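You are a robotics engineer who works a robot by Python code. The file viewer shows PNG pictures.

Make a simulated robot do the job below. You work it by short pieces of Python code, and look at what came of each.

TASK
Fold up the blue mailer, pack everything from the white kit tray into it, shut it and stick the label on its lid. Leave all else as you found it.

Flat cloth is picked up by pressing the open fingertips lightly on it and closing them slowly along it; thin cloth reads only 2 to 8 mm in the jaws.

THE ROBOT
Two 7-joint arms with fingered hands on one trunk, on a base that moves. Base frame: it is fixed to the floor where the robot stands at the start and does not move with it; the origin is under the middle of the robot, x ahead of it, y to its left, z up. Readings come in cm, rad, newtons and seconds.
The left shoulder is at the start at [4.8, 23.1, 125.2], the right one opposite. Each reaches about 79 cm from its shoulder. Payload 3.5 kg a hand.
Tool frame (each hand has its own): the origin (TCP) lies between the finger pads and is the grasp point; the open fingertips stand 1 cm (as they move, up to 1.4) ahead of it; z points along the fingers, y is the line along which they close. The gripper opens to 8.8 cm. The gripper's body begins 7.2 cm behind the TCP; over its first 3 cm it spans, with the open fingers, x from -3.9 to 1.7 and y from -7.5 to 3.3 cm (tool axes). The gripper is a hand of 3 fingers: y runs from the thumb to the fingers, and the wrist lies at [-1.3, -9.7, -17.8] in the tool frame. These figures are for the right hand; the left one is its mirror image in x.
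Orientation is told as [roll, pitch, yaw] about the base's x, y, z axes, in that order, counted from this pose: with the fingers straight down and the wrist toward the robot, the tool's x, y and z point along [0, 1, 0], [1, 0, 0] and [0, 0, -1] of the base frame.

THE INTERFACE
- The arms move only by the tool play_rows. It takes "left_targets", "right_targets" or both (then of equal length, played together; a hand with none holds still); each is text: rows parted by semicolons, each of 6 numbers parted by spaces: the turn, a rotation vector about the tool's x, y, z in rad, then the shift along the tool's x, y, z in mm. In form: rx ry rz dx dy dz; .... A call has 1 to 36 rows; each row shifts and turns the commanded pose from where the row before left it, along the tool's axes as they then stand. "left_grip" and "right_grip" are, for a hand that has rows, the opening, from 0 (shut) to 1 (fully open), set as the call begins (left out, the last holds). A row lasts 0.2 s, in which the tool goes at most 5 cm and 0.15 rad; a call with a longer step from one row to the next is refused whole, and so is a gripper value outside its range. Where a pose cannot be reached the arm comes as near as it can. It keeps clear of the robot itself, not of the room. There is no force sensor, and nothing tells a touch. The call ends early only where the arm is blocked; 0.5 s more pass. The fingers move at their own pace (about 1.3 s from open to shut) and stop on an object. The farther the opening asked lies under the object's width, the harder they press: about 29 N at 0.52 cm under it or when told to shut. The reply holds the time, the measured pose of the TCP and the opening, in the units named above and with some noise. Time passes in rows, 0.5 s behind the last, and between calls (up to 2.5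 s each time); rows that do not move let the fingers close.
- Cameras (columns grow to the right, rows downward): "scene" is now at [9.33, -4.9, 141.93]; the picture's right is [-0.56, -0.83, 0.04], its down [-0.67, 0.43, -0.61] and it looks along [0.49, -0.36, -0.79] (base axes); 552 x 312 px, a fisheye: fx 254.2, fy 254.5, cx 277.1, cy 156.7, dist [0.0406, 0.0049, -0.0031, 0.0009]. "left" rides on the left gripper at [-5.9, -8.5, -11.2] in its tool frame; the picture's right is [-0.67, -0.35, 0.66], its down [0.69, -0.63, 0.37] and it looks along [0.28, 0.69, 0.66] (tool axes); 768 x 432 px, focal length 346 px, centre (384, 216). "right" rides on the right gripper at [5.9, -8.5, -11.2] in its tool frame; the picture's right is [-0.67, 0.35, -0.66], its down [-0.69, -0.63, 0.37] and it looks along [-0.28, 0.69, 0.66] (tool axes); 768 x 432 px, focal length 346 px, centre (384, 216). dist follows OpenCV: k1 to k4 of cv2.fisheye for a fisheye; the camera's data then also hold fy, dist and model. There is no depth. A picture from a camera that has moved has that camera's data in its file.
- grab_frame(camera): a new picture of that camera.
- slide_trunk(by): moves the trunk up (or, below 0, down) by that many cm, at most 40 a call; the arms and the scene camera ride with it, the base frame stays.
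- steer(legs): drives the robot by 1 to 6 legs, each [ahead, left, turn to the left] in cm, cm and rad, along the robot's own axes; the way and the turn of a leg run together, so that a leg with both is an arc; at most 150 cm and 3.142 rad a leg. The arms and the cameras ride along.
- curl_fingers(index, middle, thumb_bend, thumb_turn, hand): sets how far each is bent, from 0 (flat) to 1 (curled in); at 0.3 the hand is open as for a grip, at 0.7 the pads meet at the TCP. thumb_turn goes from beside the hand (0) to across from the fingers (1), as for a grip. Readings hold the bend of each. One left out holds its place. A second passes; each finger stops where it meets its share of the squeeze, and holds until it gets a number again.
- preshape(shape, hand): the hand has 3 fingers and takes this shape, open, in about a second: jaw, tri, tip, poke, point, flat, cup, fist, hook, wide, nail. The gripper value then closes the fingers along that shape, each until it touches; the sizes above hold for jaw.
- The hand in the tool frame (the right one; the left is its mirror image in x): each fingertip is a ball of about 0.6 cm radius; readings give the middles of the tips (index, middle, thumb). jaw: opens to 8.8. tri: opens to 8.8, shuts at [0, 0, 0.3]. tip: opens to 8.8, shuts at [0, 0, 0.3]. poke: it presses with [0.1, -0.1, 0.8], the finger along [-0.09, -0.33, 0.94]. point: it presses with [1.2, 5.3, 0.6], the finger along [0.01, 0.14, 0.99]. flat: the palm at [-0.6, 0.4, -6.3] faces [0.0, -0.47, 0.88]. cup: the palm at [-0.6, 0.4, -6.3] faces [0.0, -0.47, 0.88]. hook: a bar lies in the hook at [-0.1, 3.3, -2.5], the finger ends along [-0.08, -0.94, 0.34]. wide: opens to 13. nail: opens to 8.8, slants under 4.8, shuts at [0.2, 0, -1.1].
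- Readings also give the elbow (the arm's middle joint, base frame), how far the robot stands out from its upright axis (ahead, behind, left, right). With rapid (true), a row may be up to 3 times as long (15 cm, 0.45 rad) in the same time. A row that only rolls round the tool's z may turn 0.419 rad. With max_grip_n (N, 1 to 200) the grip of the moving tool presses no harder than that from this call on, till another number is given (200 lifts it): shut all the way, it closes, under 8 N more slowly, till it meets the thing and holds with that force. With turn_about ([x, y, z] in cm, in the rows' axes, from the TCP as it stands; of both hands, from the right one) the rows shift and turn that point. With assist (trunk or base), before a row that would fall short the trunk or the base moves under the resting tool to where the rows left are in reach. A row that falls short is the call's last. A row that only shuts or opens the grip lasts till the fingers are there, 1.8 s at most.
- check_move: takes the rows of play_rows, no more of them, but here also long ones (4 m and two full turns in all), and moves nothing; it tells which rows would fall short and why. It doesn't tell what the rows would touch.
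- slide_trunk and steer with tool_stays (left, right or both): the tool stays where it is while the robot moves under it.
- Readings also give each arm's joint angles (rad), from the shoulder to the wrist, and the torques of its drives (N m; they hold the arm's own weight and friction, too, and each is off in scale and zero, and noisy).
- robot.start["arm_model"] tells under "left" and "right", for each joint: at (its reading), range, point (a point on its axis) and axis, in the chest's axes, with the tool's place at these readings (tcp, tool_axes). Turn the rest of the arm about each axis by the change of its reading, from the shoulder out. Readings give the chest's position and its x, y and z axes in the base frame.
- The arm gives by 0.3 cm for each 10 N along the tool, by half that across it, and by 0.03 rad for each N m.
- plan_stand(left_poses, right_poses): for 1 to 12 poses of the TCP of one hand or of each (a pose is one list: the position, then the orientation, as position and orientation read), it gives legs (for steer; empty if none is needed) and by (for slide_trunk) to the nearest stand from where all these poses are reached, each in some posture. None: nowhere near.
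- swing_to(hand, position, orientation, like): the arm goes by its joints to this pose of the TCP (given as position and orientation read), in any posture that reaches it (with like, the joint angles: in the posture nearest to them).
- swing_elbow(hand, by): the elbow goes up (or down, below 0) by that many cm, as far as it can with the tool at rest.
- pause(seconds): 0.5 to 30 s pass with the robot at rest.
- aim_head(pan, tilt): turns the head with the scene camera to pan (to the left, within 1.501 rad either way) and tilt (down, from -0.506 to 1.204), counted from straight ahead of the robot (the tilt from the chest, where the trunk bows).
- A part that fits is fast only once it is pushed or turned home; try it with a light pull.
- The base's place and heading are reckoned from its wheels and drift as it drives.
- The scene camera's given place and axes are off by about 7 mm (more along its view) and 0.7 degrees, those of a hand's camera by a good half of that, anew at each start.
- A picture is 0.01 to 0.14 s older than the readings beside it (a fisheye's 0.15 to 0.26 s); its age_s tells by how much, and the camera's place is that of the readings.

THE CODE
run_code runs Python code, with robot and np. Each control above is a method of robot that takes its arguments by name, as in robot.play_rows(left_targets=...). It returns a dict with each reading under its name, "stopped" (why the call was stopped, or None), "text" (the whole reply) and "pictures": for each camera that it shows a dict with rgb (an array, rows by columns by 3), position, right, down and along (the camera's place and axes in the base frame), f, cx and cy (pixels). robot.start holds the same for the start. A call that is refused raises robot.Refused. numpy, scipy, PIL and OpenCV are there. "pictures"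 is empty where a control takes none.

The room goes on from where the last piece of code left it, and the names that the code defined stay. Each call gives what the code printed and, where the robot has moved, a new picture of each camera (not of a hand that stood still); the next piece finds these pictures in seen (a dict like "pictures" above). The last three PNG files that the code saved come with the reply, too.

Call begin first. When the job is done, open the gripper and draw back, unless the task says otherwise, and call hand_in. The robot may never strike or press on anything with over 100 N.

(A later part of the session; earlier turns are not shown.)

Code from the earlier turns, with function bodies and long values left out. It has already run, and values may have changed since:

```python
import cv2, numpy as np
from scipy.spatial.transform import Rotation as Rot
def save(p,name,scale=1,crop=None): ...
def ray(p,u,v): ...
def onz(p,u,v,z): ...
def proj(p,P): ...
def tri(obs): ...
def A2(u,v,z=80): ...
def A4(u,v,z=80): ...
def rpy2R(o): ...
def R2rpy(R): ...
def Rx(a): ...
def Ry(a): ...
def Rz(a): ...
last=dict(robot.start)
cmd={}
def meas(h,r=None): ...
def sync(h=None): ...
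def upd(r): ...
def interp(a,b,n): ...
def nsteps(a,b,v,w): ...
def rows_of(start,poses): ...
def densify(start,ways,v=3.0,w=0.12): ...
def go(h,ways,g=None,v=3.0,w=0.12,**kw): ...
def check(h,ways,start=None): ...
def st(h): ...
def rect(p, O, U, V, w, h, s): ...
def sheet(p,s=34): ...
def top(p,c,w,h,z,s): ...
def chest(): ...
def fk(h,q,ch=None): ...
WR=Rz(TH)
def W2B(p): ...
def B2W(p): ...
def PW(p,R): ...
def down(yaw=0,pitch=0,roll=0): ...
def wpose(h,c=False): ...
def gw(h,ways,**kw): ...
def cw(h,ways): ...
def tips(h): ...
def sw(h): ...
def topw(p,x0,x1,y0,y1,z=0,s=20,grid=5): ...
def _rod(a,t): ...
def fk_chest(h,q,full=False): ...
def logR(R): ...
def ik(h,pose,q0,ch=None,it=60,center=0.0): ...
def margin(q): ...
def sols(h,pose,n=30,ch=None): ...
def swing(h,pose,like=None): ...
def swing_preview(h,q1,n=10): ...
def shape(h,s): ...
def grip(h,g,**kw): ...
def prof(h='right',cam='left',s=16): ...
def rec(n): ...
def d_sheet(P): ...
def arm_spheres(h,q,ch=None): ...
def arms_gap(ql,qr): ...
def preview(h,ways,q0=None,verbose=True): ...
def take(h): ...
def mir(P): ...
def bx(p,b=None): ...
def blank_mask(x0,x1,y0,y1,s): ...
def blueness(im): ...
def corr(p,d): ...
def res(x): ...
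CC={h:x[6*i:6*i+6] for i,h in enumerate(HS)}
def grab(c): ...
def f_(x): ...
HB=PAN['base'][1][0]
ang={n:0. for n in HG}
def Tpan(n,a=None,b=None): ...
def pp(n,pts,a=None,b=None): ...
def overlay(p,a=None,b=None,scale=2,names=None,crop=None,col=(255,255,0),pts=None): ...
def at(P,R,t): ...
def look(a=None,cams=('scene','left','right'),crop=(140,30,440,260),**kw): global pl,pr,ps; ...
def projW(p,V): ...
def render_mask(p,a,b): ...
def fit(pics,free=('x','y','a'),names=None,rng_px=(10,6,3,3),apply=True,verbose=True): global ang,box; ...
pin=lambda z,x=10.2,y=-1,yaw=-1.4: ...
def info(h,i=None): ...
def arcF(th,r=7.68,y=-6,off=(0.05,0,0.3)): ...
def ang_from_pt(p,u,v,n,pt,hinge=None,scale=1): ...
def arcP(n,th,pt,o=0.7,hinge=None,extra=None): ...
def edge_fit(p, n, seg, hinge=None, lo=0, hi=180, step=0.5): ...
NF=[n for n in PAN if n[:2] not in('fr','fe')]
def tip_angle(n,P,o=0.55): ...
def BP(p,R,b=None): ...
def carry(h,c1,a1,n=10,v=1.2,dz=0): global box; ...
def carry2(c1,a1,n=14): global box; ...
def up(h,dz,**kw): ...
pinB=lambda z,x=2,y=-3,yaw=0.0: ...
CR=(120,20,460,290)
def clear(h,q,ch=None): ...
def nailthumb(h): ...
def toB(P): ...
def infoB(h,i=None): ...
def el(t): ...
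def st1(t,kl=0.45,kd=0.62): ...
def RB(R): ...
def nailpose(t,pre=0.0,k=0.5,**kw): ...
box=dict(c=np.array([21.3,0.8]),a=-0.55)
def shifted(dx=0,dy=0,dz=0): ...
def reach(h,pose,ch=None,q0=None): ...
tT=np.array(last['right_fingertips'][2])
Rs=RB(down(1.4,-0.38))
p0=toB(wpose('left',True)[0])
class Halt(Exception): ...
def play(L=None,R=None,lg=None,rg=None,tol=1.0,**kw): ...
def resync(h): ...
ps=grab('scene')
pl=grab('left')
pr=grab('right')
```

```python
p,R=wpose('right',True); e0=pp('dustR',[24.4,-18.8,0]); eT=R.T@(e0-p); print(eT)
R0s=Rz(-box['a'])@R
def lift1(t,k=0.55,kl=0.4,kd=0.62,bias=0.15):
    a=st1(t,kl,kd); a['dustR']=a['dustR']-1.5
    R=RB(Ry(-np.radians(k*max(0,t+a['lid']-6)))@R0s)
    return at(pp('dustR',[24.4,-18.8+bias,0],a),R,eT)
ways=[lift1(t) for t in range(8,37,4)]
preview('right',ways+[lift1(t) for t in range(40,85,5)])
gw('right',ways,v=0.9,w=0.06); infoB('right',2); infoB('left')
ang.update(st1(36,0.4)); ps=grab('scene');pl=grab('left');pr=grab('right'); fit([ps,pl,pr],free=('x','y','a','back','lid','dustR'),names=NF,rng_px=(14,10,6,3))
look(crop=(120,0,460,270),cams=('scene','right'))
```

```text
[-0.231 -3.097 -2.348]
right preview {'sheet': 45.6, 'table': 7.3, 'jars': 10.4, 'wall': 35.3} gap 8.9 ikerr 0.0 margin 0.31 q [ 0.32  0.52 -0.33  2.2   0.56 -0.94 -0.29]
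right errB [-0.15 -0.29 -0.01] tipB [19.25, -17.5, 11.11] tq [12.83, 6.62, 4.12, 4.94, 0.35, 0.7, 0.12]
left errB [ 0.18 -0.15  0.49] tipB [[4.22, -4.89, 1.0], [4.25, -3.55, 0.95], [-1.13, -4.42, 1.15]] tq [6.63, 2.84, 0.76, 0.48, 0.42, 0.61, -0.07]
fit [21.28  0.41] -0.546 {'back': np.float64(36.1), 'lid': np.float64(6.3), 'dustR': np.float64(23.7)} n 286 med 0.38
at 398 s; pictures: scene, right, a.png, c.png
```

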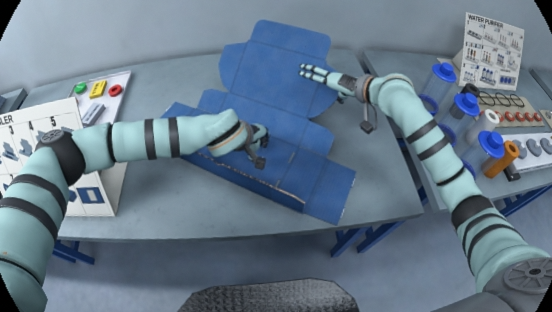

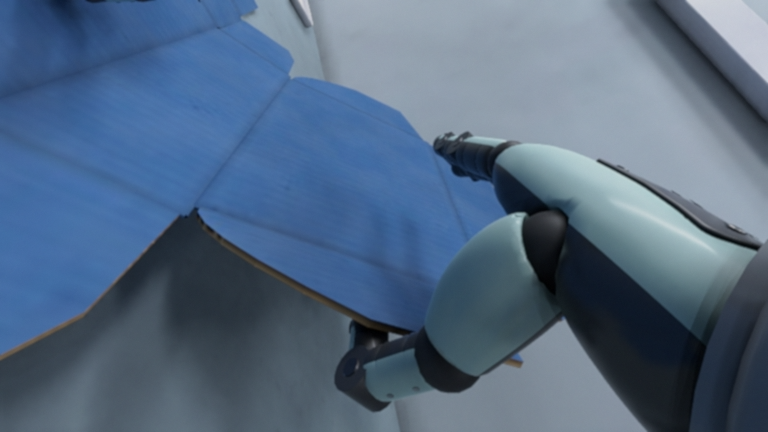

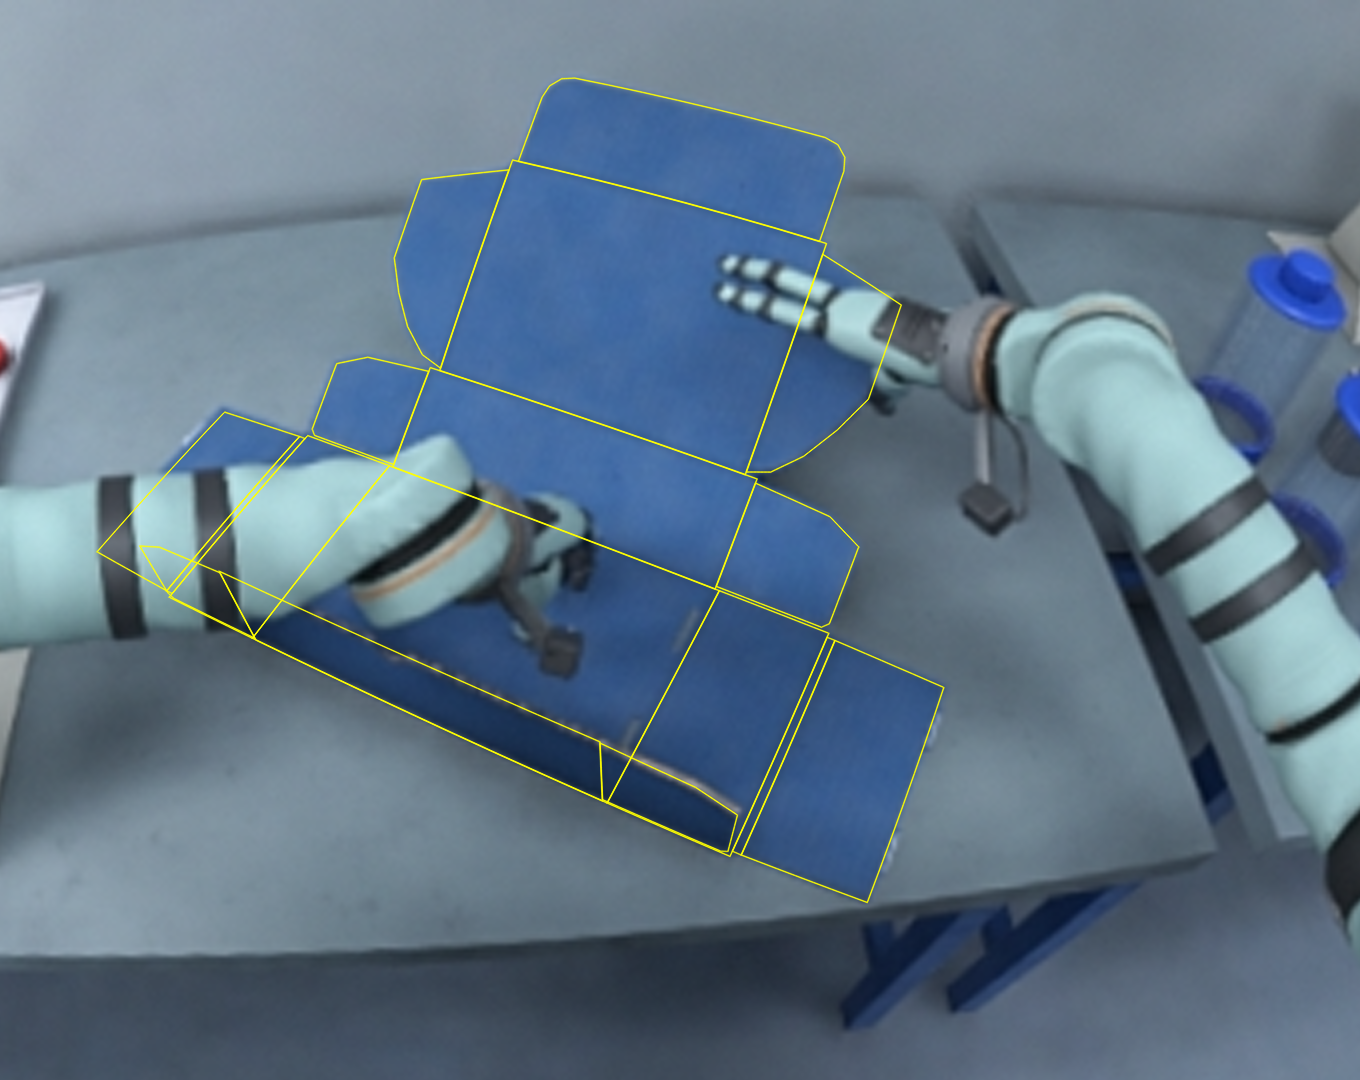

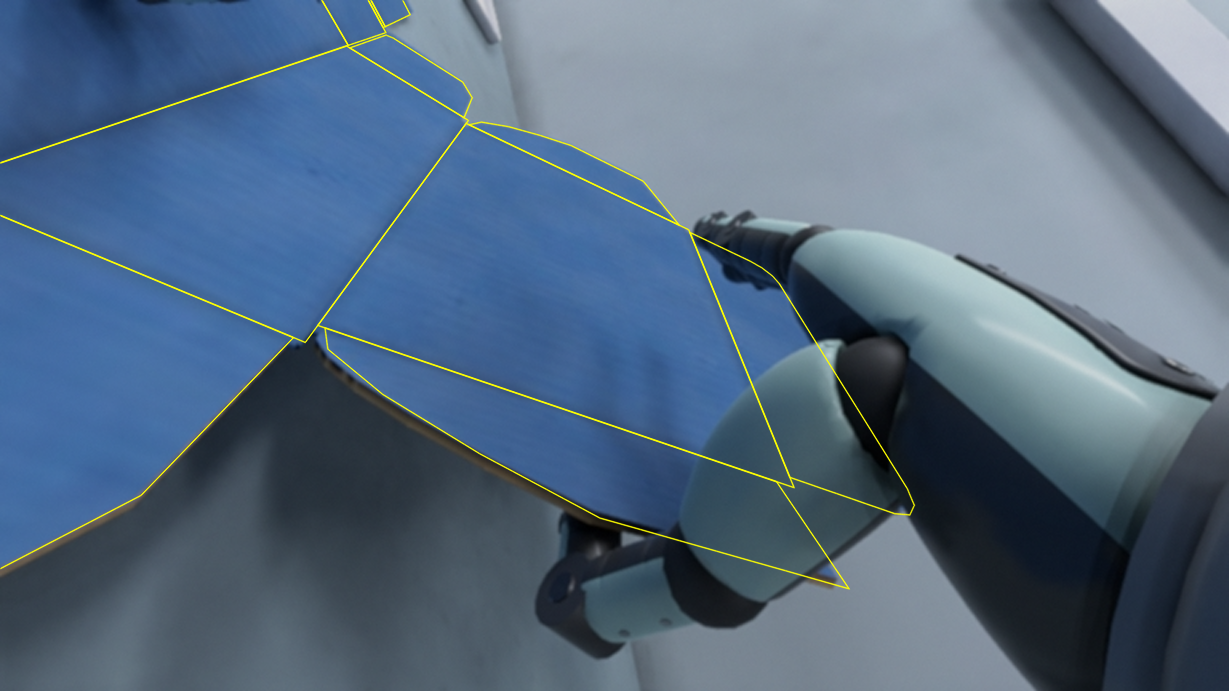

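```python
def lift2(t,k=0.6):
    a=dict(ang); a['back']=t; a['lid']=np.interp(t,[36,100],[6.3,15]); a['dustR']=np.interp(t,[36,100],[24,26])
    R=RB(Ry(-np.radians(np.interp(t,[36,100],[21.6,62])))@R0s)
    return at(pp('dustR',[np.interp(t,[36,55],[24.6,27]),-18.8+np.interp(t,[36,45],[0.3,0.65]),0],a),R,eT)
ways=[lift2(t) for t in range(38,71,4)]
preview('right',ways+[lift2(t) for t in range(70,101,5)])
gw('right',ways,v=1.0,w=0.06); infoB('right',2); infoB('left')
ang.update(back=70,lid=11,dustR=25); ps=grab('scene');pl=grab('left');pr=grab('right'); fit([ps,pl,pr],free=('x','y','a','back','lid','dustR'),names=NF,rng_px=(14,10,6,3))
CR=(120,0,460,270); look(crop=CR,cams=('scene','right'))
```

```text
right preview {'sheet': 41.3, 'table': 10.2, 'jars': 10.6, 'wall': 41.2} gap 4.1 ikerr 0.01 margin 0.15 q [ 0.18  0.41 -0.51  2.36  0.12 -0.9  -0.35]
right errB [-0.01  0.08 -0.  ] tipB [10.73, -16.36, 17.79] tq [9.17, 4.78, 3.38, 3.74, -0.08, 0.57, 0.07]
left errB [ 0.16 -0.16  0.48] tipB [[4.24, -4.78, 0.97], [4.31, -3.46, 0.94], [-1.08, -4.33, 1.14]] tq [7.09, 3.02, 0.53, -0.31, 0.4, 0.65, -0.15]
fit [21.36  0.34] -0.5462 {'back': np.float64(74.6), 'lid': np.float64(6.6), 'dustR': np.float64(13.9)} n 142 med 0.22
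at 403 s; pictures: scene, right, a.png, c.png
```

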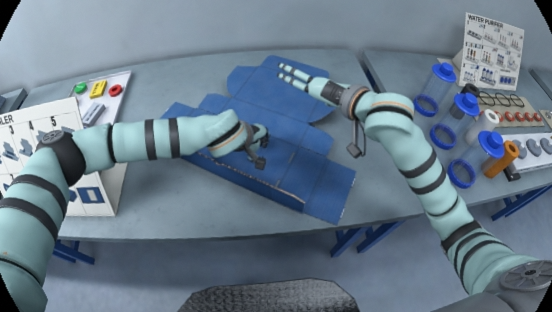

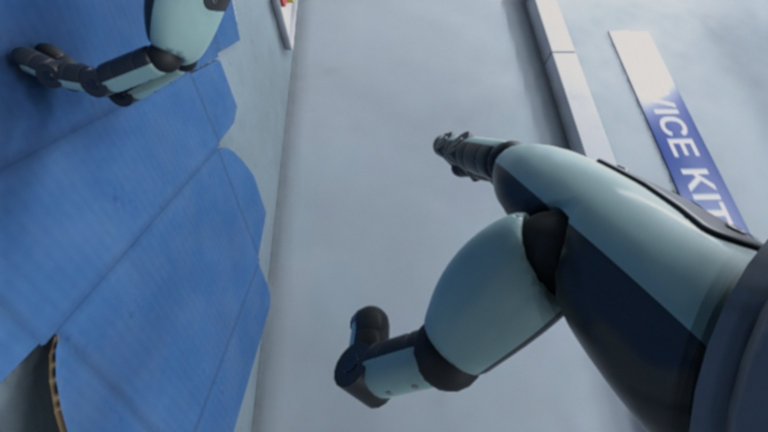

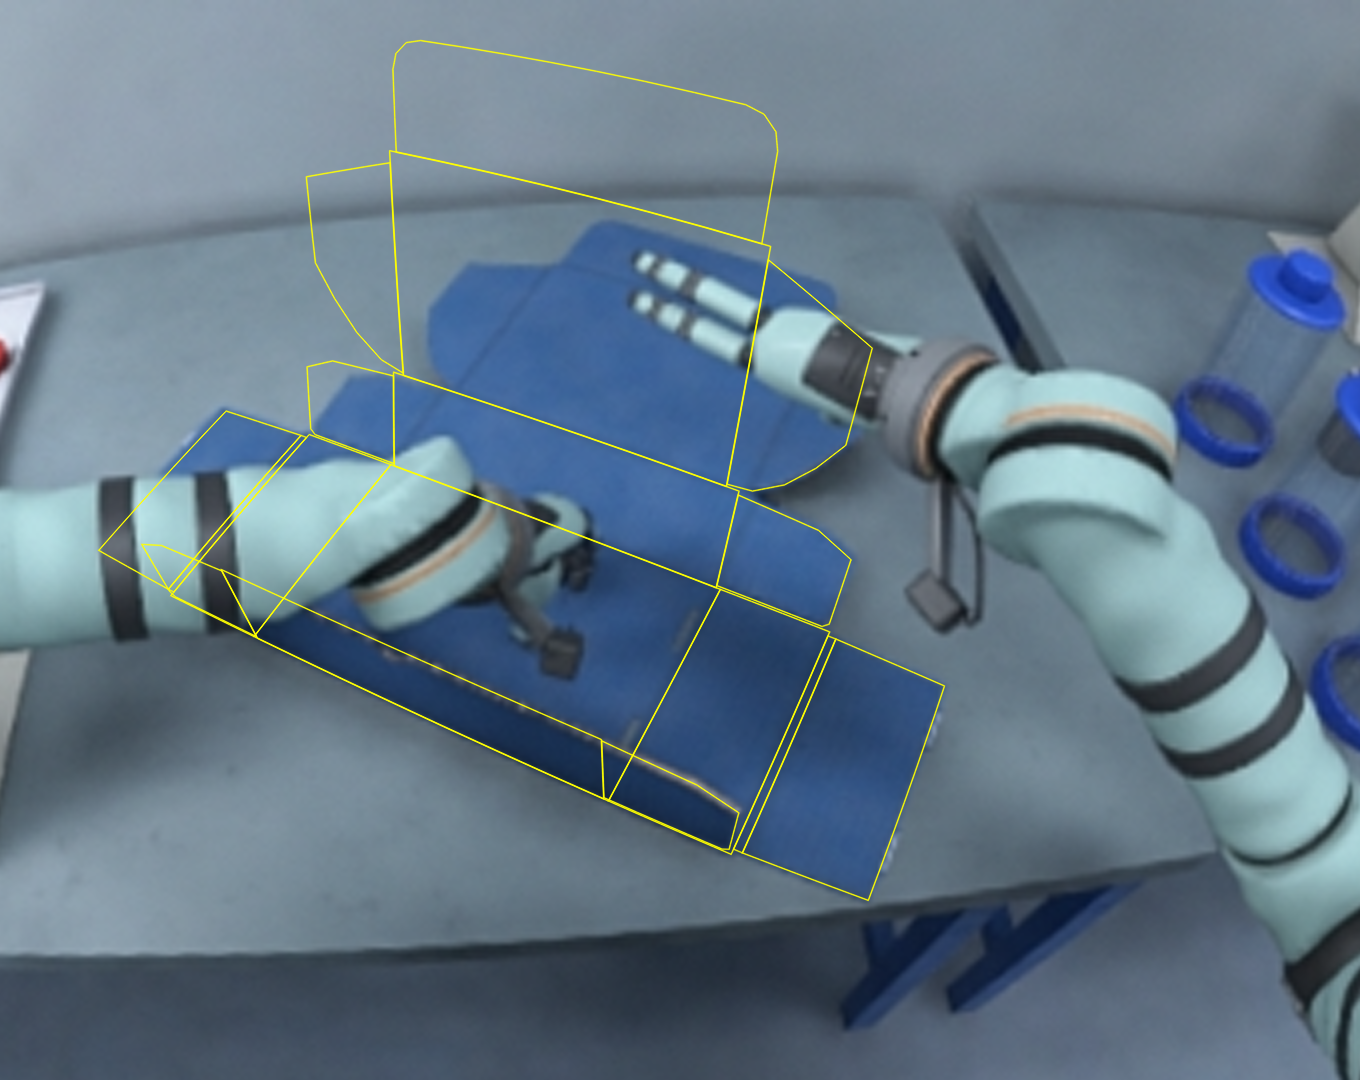

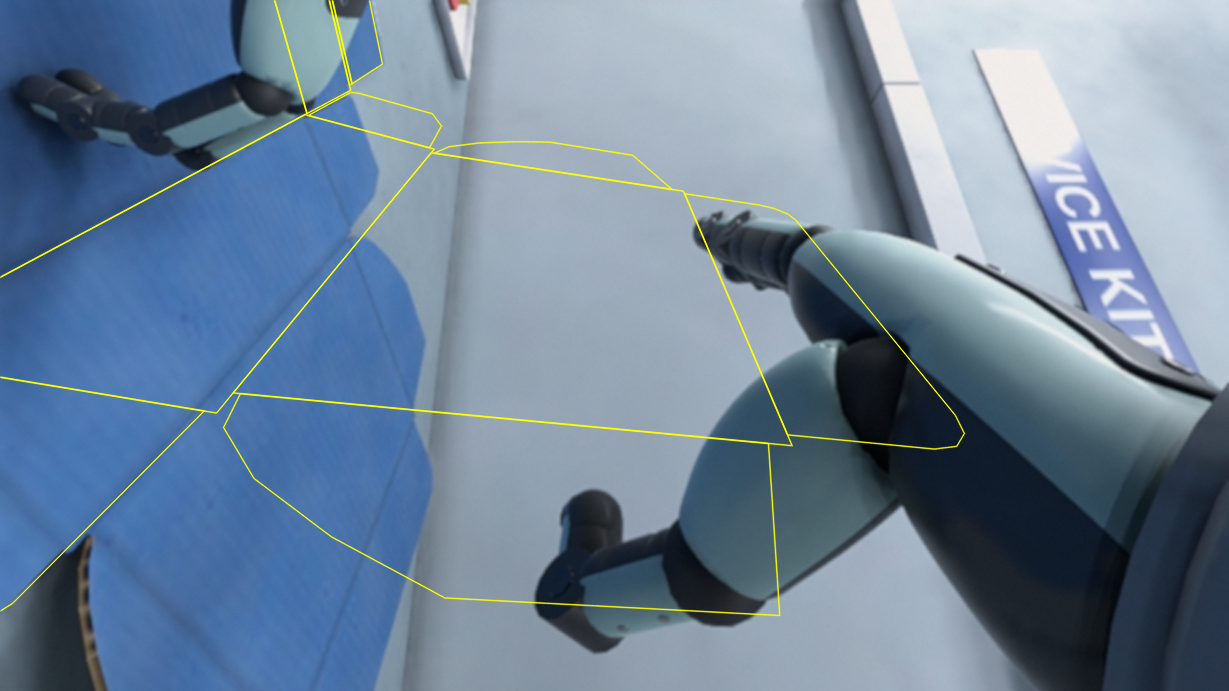

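```python
gw('right',BP([22,-24,12],down(1.4,-0.2)),v=2.5)
ang.update(back=8,lid=-2,dustR=15); ps=grab('scene');pl=grab('left');pr=grab('right'); fit([ps,pl,pr],free=('x','y','a','back','lid','dustR'),names=NF,rng_px=(14,10,6,3))
look(crop=CR,cams=('scene','right'))
```

```text
fit [21.38  0.4 ] -0.545 {'back': np.float64(8.9), 'lid': np.float64(-4.0), 'dustR': np.float64(22.6)} n 359 med 0.26
at 405 s; pictures: scene, right, a.png, c.png
```

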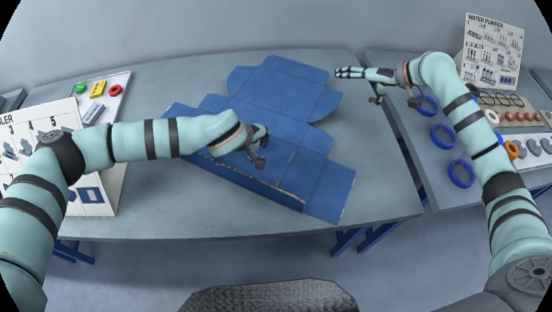

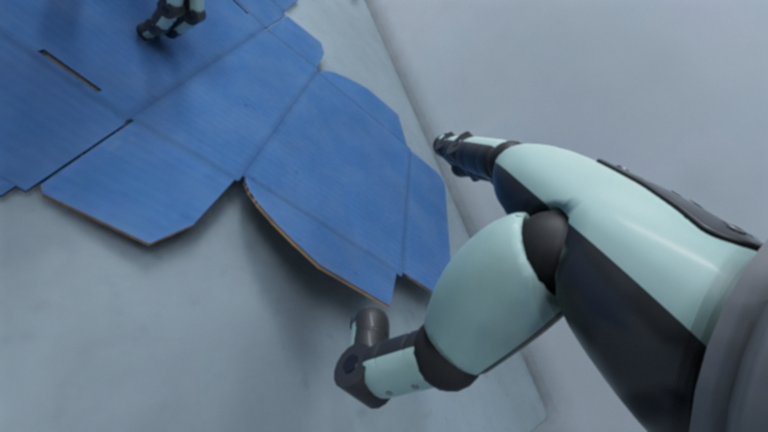

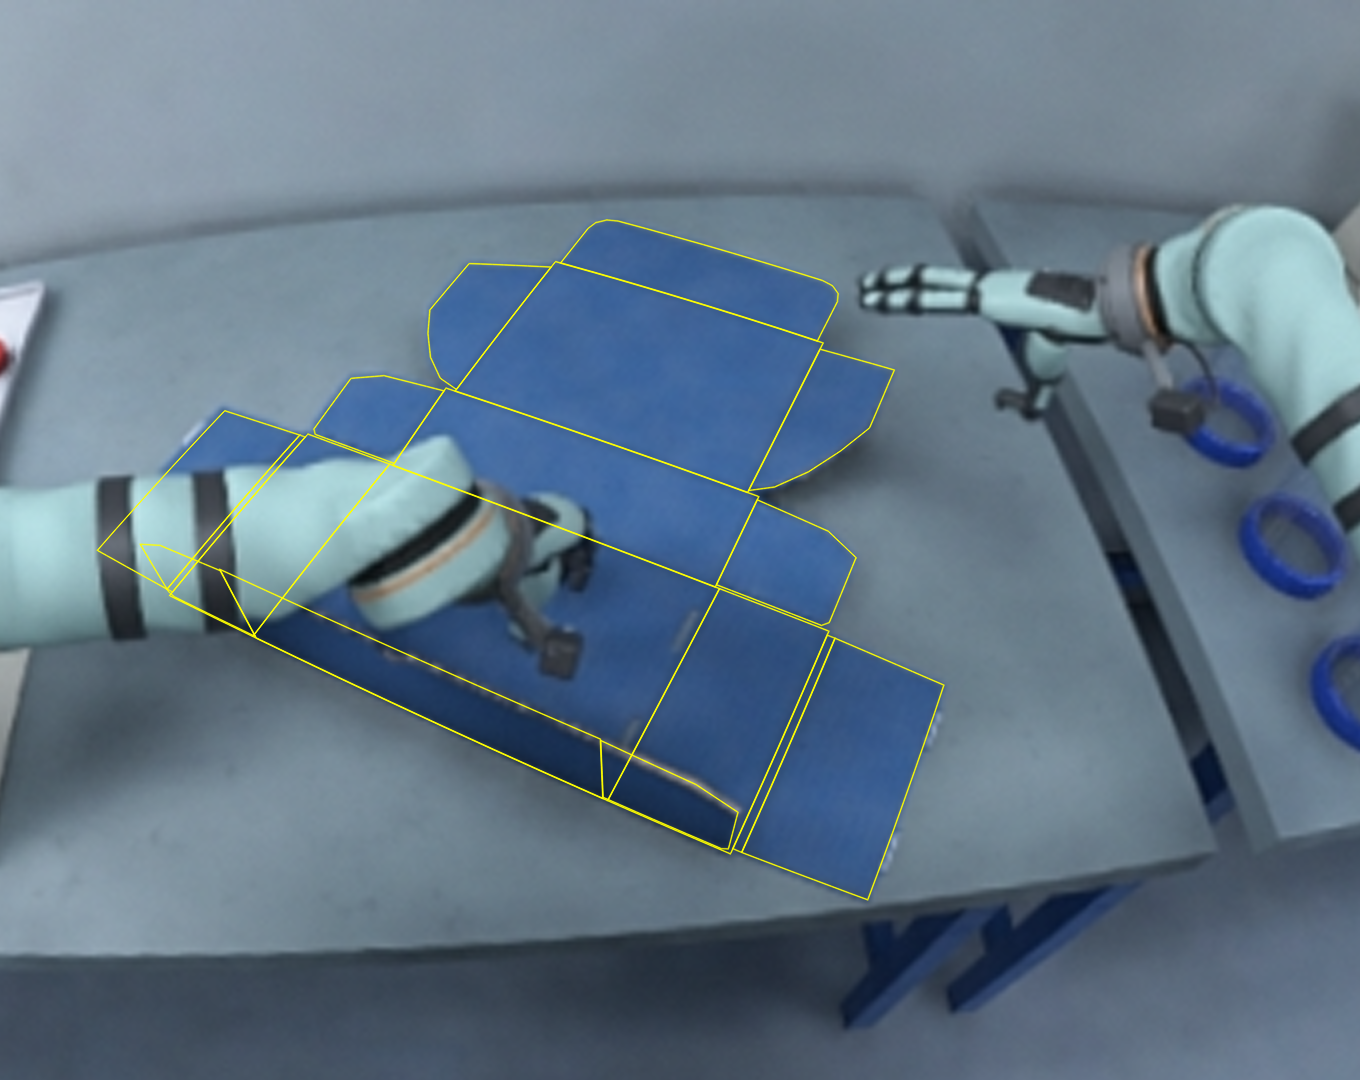

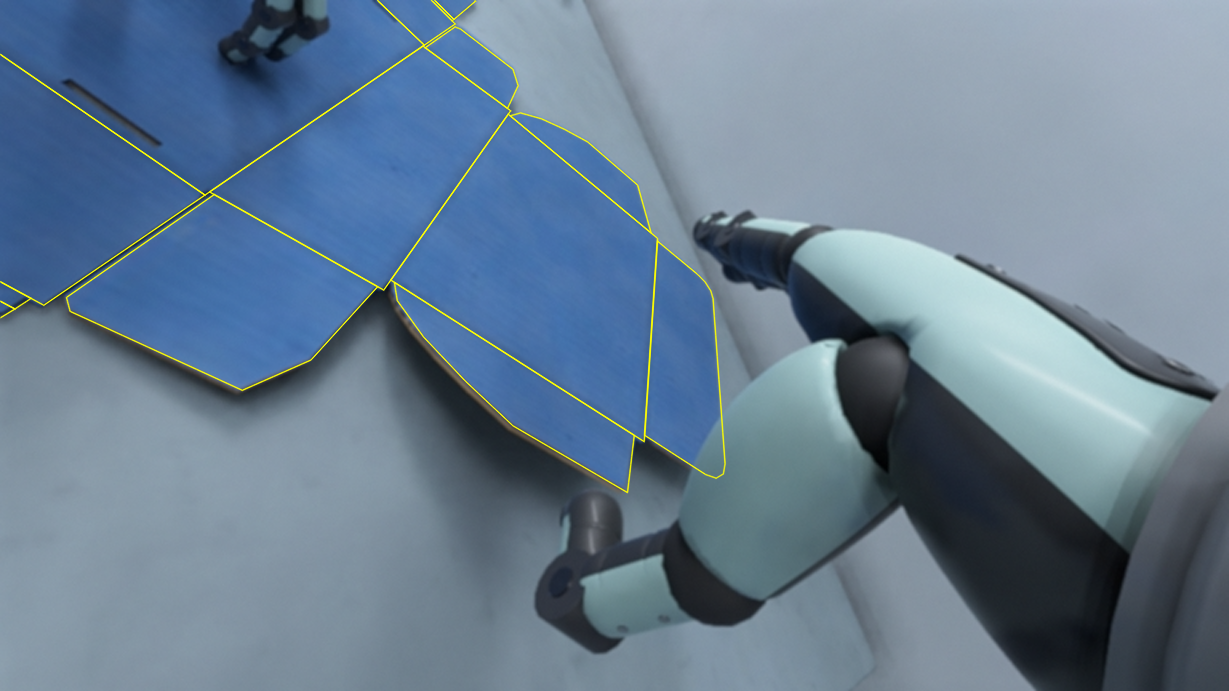

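```python
shape('right','flat'); upd(robot.pause(seconds=1.0)); tI,tM=[np.array(t) for t in last['right_fingertips'][:2]]; print(last['right_fingertips'])
def pushback(t,r,y,psi,pit,lid,o=0.7):
    a=dict(ang); a['back']=t; a['lid']=lid; n='back' if r<7.83 else 'lid'
    R=RB(down(psi,pit)); Rp,_=Tpan(n,a); N=Rp[:,2]
    P=pp(n,[HB+r,y,-o],a); p=P-R@tI
    d=(p+R@tM-P)@N
    return (p-N*max(0,d),R)
Rs=RB(down(1.6,-0.22))
ways=[at(bx([22,-24,5]),Rs,tI),at(bx([22,-21,2.0]),Rs,tI)]
preview('right',ways); gw('right',ways,v=2); gw('right',at(bx([22,-19,1.0]),Rs,tI),v=0.7); infoB('right'); sw('right')
gw('right',at(bx([22,-11,1.0]),Rs,tI),v=1.0); infoB('right')
ps=grab('scene');pl=grab('left');pr=grab('right'); fit([ps,pl,pr],free=('x','y','a','back','lid','dustR'),names=NF)
ways=[pushback(t,13.5,-10.3,np.interp(t,[10,50],[1.6,2.05]),-0.22,np.interp(t,[10,30],[-2,6])) for t in range(12,37,4)]
preview('right',ways); gw('right',ways,v=1.0,w=0.06); infoB('right')
ang.update(back=36,lid=6); ps=grab('scene');pl=grab('left');pr=grab('right'); fit([ps,pl,pr],free=('x','y','a','back','lid','dustR'),names=NF,rng_px=(14,10,6,3))
look(crop=CR,cams=('scene','right'))
```

```text
[[0.96, 8.14, -2.1], [-0.87, 8.89, -1.69], [3.27, 4.8, -3.93]]
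right preview {'sheet': 65.3, 'table': 3.1, 'jars': -0.3, 'wall': 41.8} gap 25.8 ikerr 0.0 margin 0.79 q [ 0.67  0.72 -0.21  0.92  2.01 -1.4  -0.96]
right errB [-0.06  0.13  0.02] tipB [[21.97, -18.87, 1.03], [23.78, -18.0, 0.79], [19.62, -22.6, 2.08]] tq [12.12, 9.13, 3.01, 4.36, 0.26, 0.35, 0.09]
right W [ 27.5  -34.09  -2.81] rpy [ 0.004 -0.222  1.051] err [0.01 0.14 0.02] ang 0.005 w 8.07 bend [0.0, 0.01, 0.7, 0.0] q [ 0.7   0.67 -0.22  0.89  1.97 -1.37 -0.97]
right errB [ 0.03 -0.04 -0.1 ] tipB [[22.08, -11.05, 0.84], [23.86, -10.15, 0.56], [19.76, -14.81, 1.88]] tq [14.3, 6.83, 2.36, 4.73, 0.31, 0.33, 0.07]
fit [21.36  0.42] -0.5446 {'back': np.float64(13.9), 'lid': np.float64(-4.7), 'dustR': np.float64(22.4)} n 304 med 0.32
right preview {'sheet': 59.8, 'table': 3.4, 'jars': 10.9, 'wall': 35.2} gap 19.5 ikerr 0.02 margin 0.49 q [ 1.08  0.54 -0.27  0.52  2.03 -1.67 -1.03]
right errB [ 0.13 -0.25  0.02] tipB [[19.72, -10.63, 7.81], [21.11, -9.12, 7.96], [18.4, -14.93, 9.29]] tq [17.68, 6.31, 2.61, 5.44, 0.86, 0.46, 0.23]
fit [21.36  0.45] -0.5453 {'back': np.float64(37.6), 'lid': np.float64(3.3), 'dustR': np.float64(32.0)} n 267 med 0.37
at 415 s; pictures: scene, right, a.png, c.png
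```

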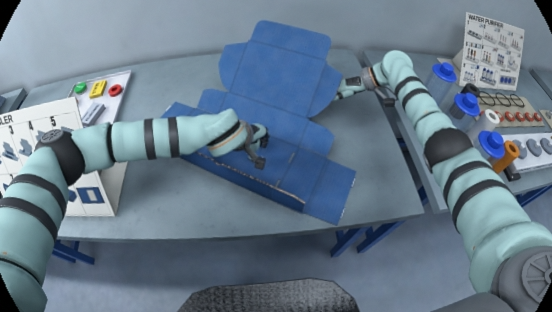

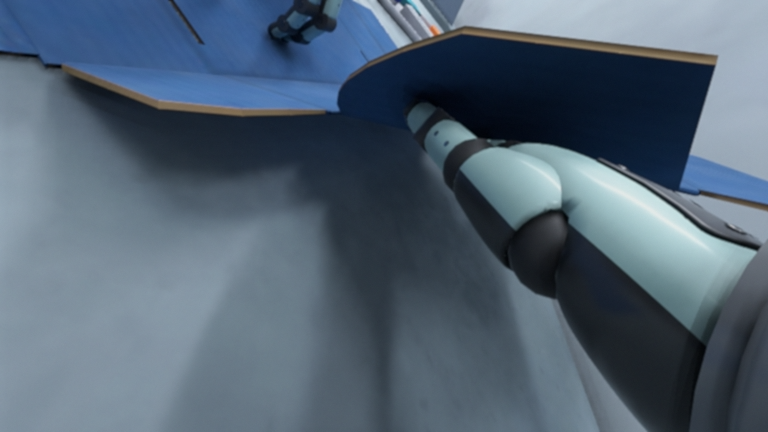

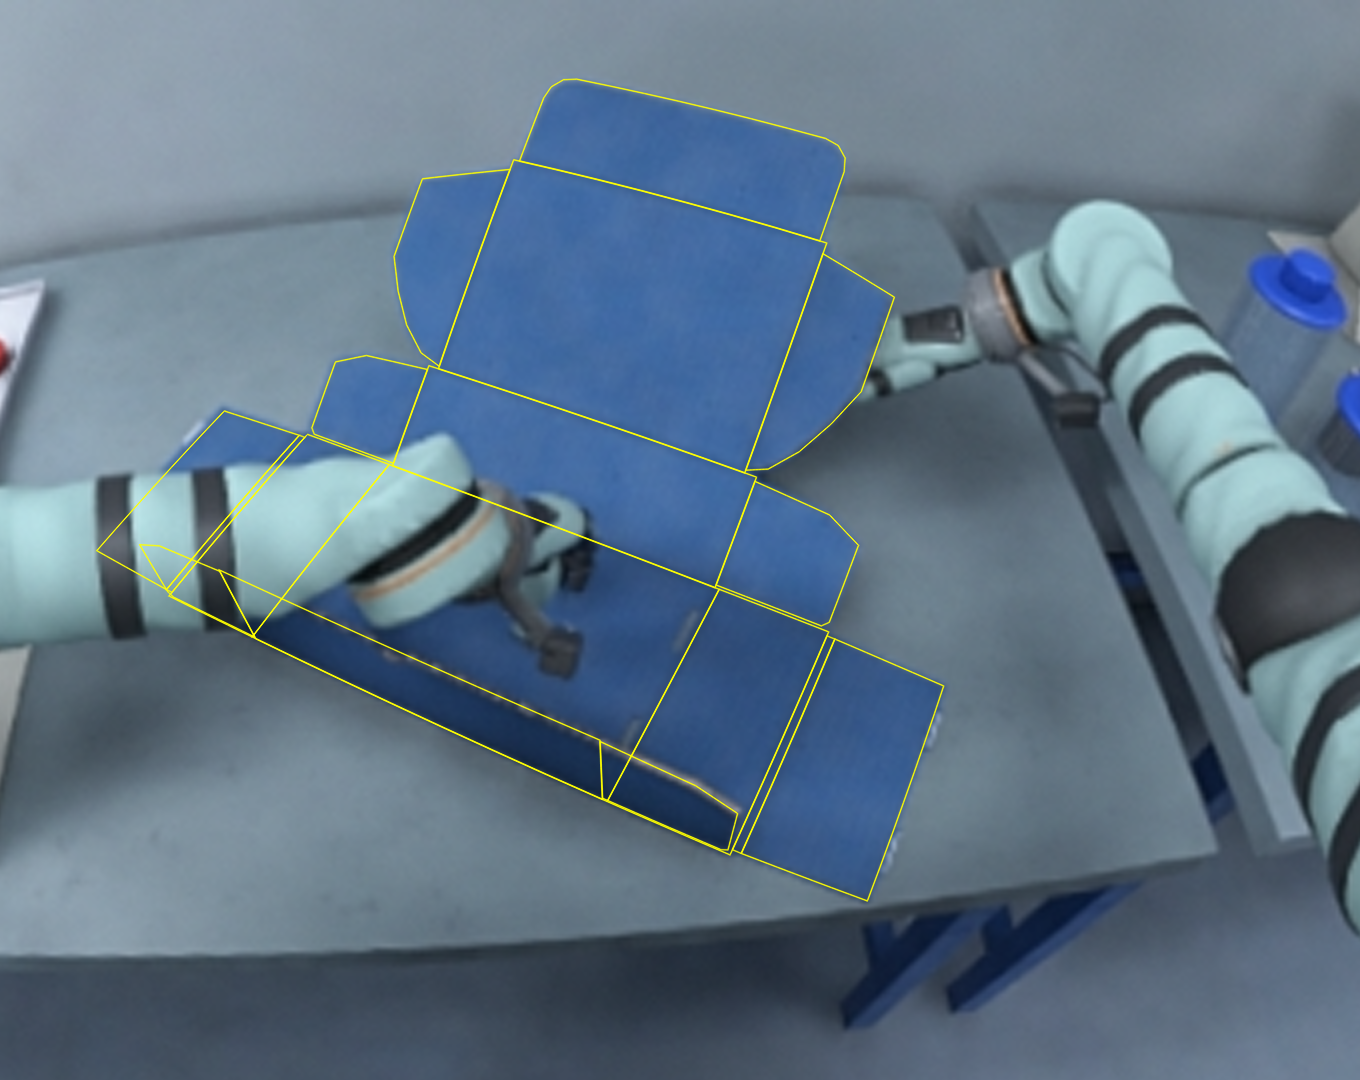

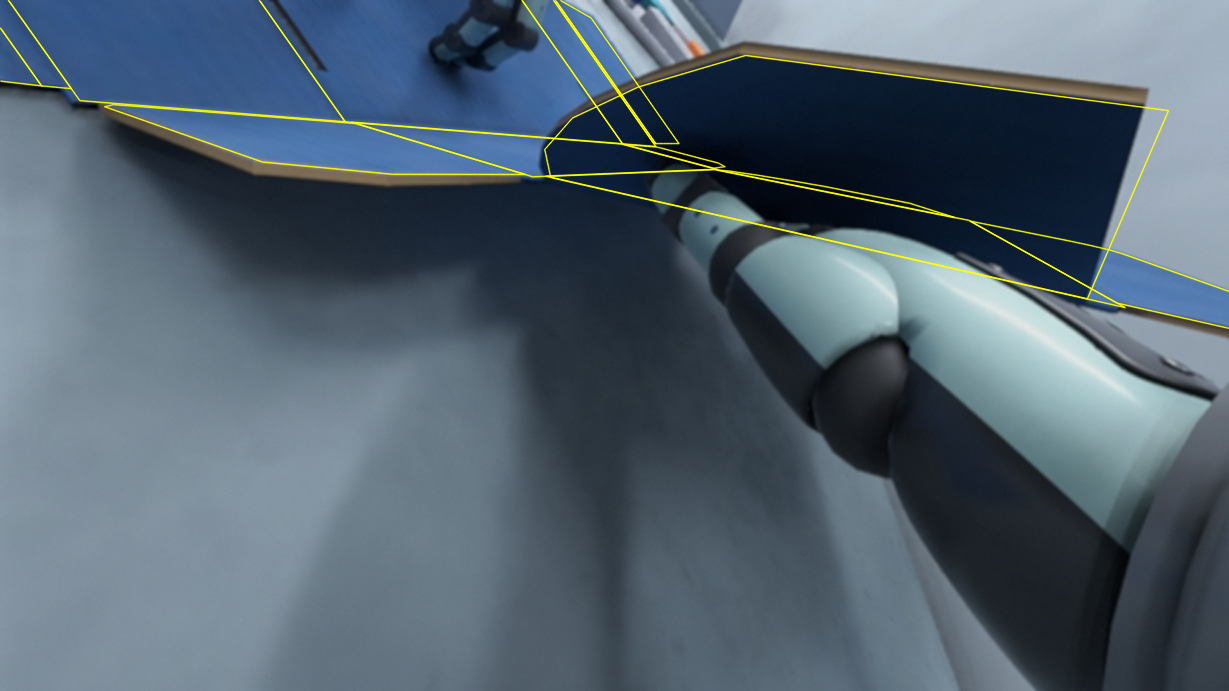

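```python
upd(robot.curl_fingers(thumb_turn=0.95,thumb_bend=0.9,hand='right')); upd(robot.pause(seconds=1.0)); print(last['right_fingertips'],last['right_bend'])
def path2(t):
    return pushback(t,np.interp(t,[45,85],[13.5,6.8]),np.interp(t,[45,85],[-10.3,-9.5]),np.interp(t,[36,55],[1.9,2.0]),np.interp(t,[50,130],[-0.22,0.0]),np.interp(t,[36,85],[4,0]))
ways=[path2(t) for t in range(40,66,4)]
preview('right',ways+[path2(t) for t in range(66,134,6)]); print(cw('right',[path2(t) for t in range(40,134,6)]))
gw('right',ways,v=1.0,w=0.06); infoB('right',0)
ang.update(back=64,lid=3,dustR=24); ps=grab('scene');pl=grab('left');pr=grab('right'); fit([ps,pl,pr],free=('x','y','a','back','lid','dustR'),names=NF,rng_px=(14,10,6,3))
look(crop=CR,cams=('scene','right'))
```

```text
[[0.98, 7.78, -1.72], [-0.89, 8.88, -1.65], [3.91, 3.97, -3.61]] [0.02, 0.0, 0.78, 0.16]
right preview {'sheet': 48.4, 'table': 8.4, 'jars': 10.8, 'wall': 35.0} gap 7.8 ikerr 0.02 margin 0.5 q [ 0.74  0.63 -0.45  1.49  1.83 -1.64 -0.42]
every row is in reach
right fingertips at the last pose, as now bent (base frame): [[74.3, -43.8, 85.4], [75.9, -42.4, 85.3], [71.9, -48.1, 87.3]]
right errB [-0.13 -0.13 -0.07] tipB [13.81, -10.17, 8.8] tq [15.05, 4.84, 2.88, 4.59, 0.74, -0.05, -0.09]
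fit [21.3   0.61] -0.5527 {'back': np.float64(60.0), 'lid': np.float64(4.5), 'dustR': np.float64(23.6)} n 482 med 0.47
at 419 s; pictures: scene, right, a.png, c.png
```

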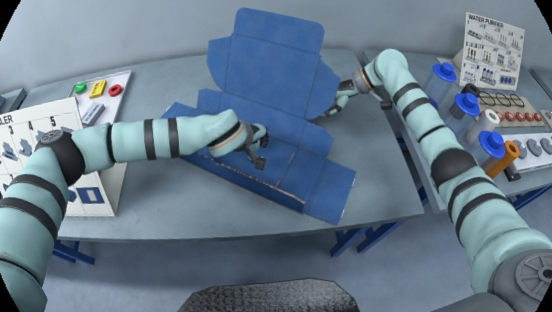

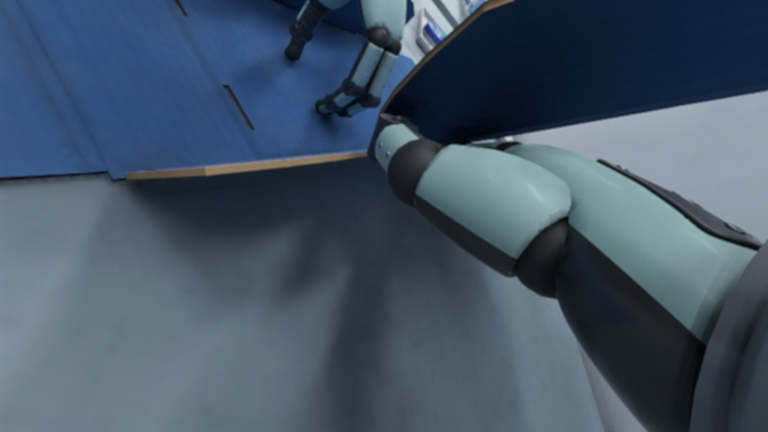

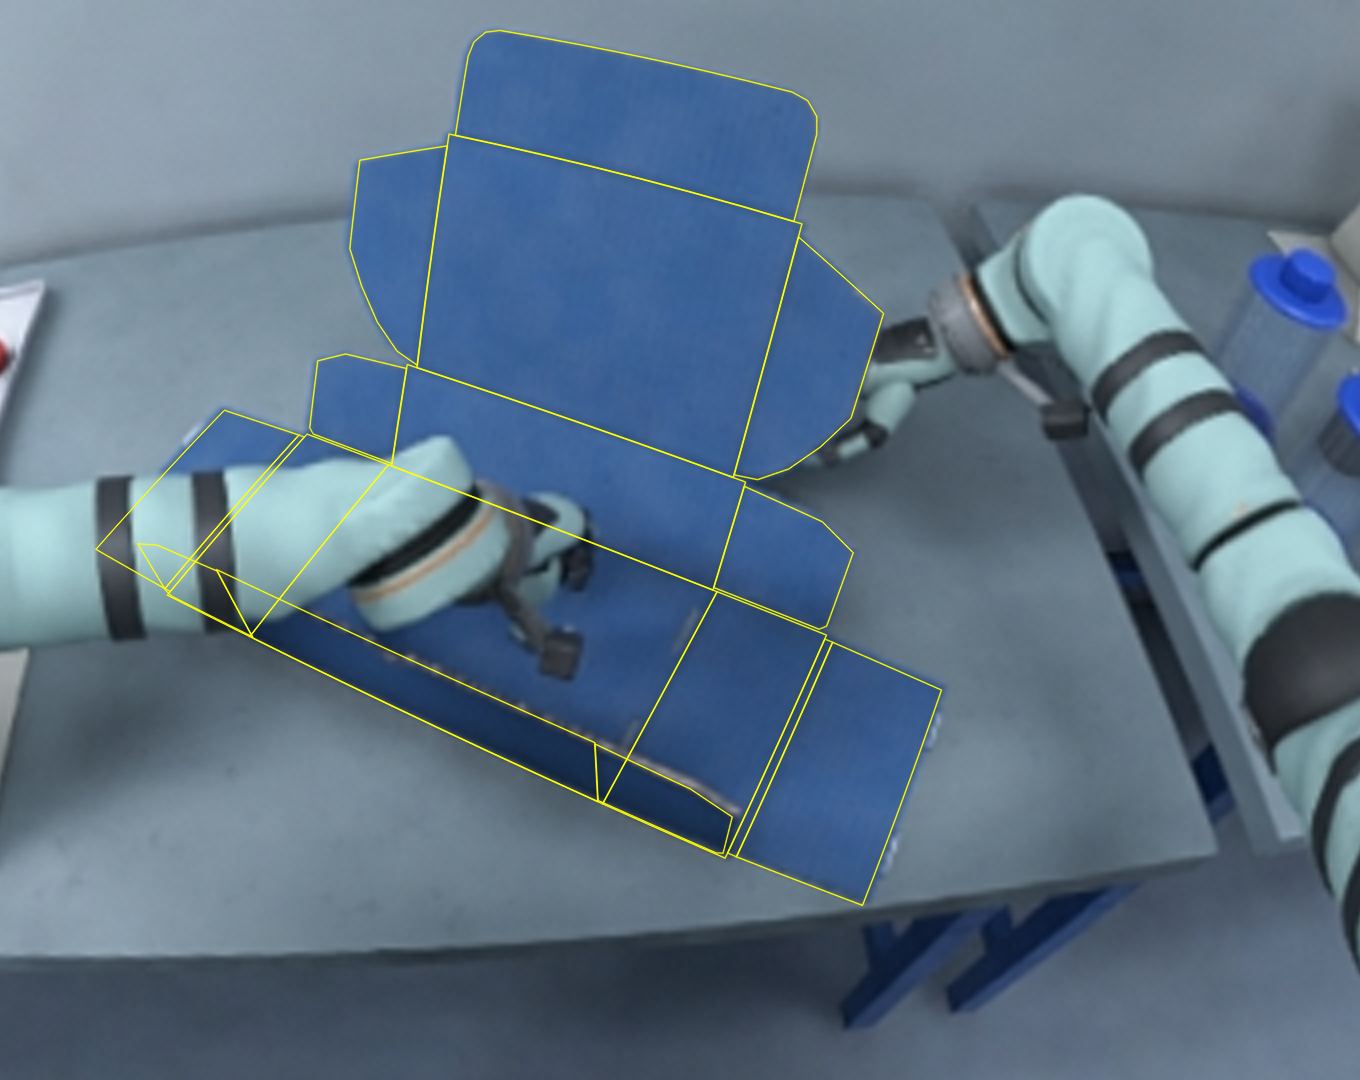

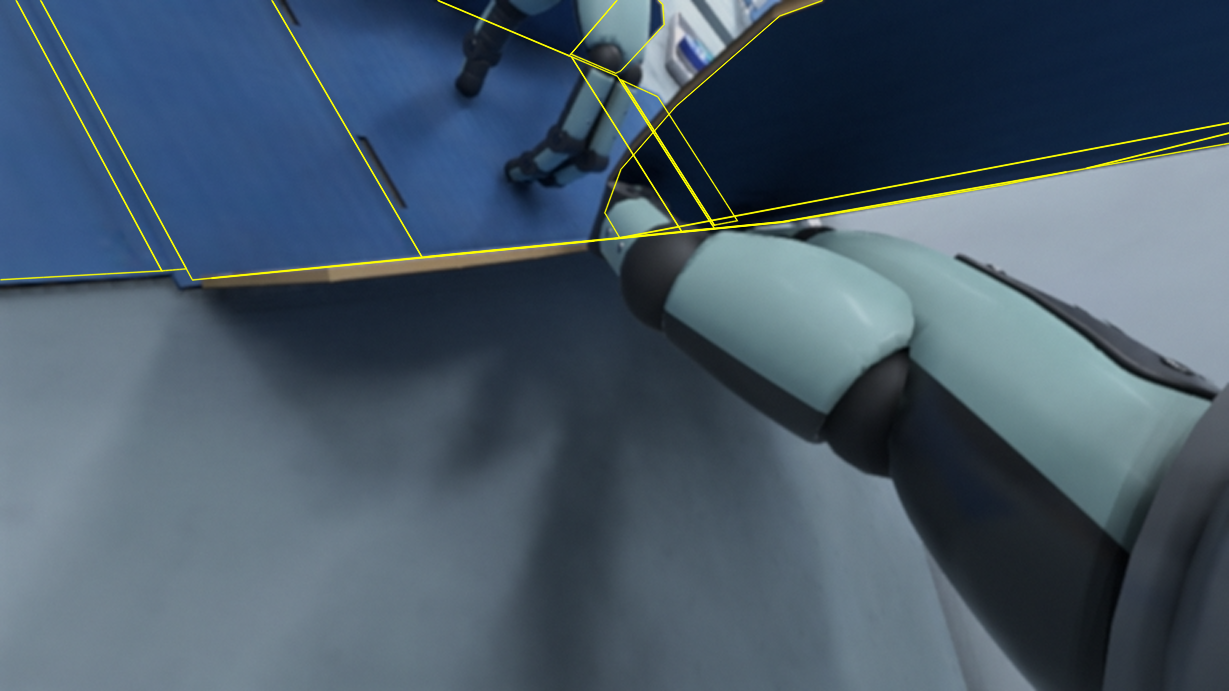

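```python
infoB('right')
upd(robot.curl_fingers(thumb_turn=0.95,hand='right')); print(last['right_fingertips'],last['right_bend'])
upd(robot.pause(seconds=1.0)); print(last['right_fingertips'],last['right_bend']); infoB('right'); infoB('left')
```

```text
right errB [-0.12 -0.14 -0.07] tipB [[14.02, -10.17, 8.8], [15.03, -8.54, 8.89], [13.26, -15.64, 9.69]] tq [15.05, 4.84, 2.88, 4.59, 0.74, -0.05, -0.09]
[[0.71, 7.82, -1.76], [-0.89, 8.88, -1.65], [3.29, 3.06, -2.61]] [0.02, 0.0, 0.98, 0.29]
[[0.71, 7.82, -1.76], [-0.89, 8.88, -1.65], [3.28, 3.11, -2.79]] [0.02, 0.0, 1.0, 0.29]
right errB [-0.15 -0.13 -0.05] tipB [[13.99, -10.17, 8.82], [15.0, -8.53, 8.9], [13.69, -15.62, 8.97]] tq [15.37, 5.83, 2.7, 4.85, 0.74, 0.13, -0.02]
left errB [ 0.07 -0.03  0.51] tipB [[4.27, -4.7, 0.95], [4.27, -3.44, 1.07], [-0.98, -4.29, 1.04]] tq [6.88, 1.88, -0.05, -0.21, 0.3, 0.48, 0.04]
at 421 s; pictures: scene
```

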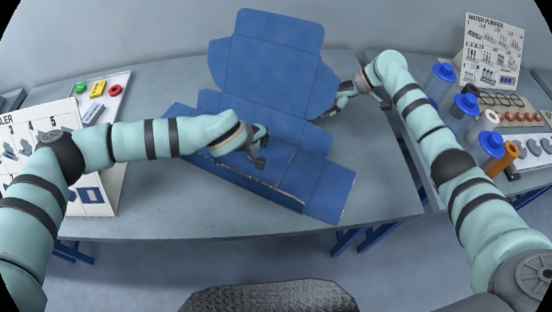

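```python
for i in range(5):
    r=upd(robot.curl_fingers(thumb_turn=0.95,thumb_bend=0.9,hand='right')); print(last['right_fingertips'],last['right_bend'])
    if last['right_bend'][3]>0.85: break
print(r['text'][:300]); infoB('right')
```

```text
[[0.71, 7.82, -1.76], [-0.89, 8.88, -1.65], [3.68, 2.26, -2.39]] [0.02, 0.0, 0.98, 0.29]
[[0.78, 7.89, -1.88], [-0.89, 8.88, -1.65], [3.72, 2.3, -2.48]] [0.02, 0.0, 0.99, 0.28]
[[0.78, 7.89, -1.88], [-0.89, 8.88, -1.65], [3.69, 2.31, -2.39]] [0.01, 0.0, 0.99, 0.28]
[[0.78, 7.89, -1.88], [-0.89, 8.88, -1.65], [3.81, 2.27, -2.53]] [0.01, 0.0, 0.99, 0.28]
[[0.83, 7.79, -1.71], [-0.89, 8.88, -1.65], [3.78, 2.38, -2.54]] [0.02, 0.0, 1.0, 0.28]
time_s: 427.6
left_position: [72.77, -37.61, 81.26]
left_orientation: [0.002, -0.002, -0.275]
left_gripper_width: 3.98
left_shape: jaw
left_bend: [0.52, 0.52, 0.52, 1.0]
left_fingertips: [[-0.41, 2.58, 0.28], [0.9, 2.52, 0.33], [-0.05, -2.6, 0.23]]
left_joint angles: [1.285, 0.571, -1.44, 1.621, -2.
right errB [-0.12 -0.09 -0.03] tipB [[13.91, -10.2, 8.77], [15.02, -8.49, 8.91], [13.54, -16.4, 8.6]] tq [14.39, 6.41, 2.89, 4.38, 0.52, 0.1, 0.01]
at 428 s; pictures: scene, right
```

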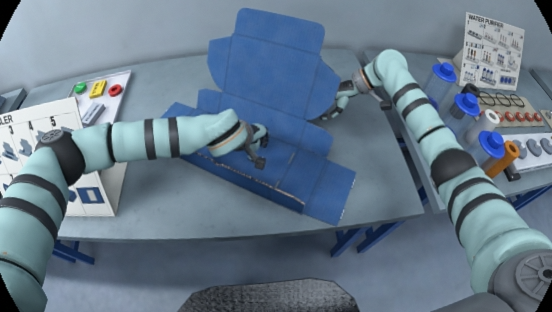

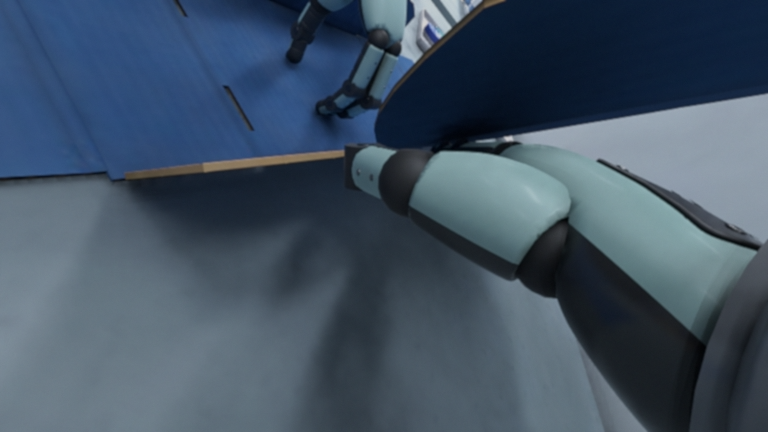

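```python
for i in range(3):
    r=upd(robot.curl_fingers(thumb_turn=1.0,thumb_bend=0.55,hand='right')); print(last['right_fingertips'],last['right_bend'])
    if last['right_bend'][3]>0.85: break
infoB('right')
```

```text
[[0.83, 7.79, -1.71], [-0.89, 8.88, -1.65], [5.59, -1.98, -1.39]] [0.02, 0.0, 0.38, 0.35]
[[0.83, 7.79, -1.71], [-0.89, 8.88, -1.65], [4.99, -2.33, -0.97]] [0.02, 0.0, 0.38, 0.41]
[[0.82, 7.84, -1.84], [-0.89, 8.88, -1.65], [4.39, -2.26, -0.56]] [0.01, 0.0, 0.39, 0.46]
right errB [-0.11 -0.11 -0.05] tipB [[13.89, -10.21, 8.89], [15.0, -8.52, 8.9], [14.76, -20.5, 5.78]] tq [15.24, 5.47, 3.07, 5.13, 0.71, 0.42, 0.05]
at 431 s; pictures: scene, right, left
```

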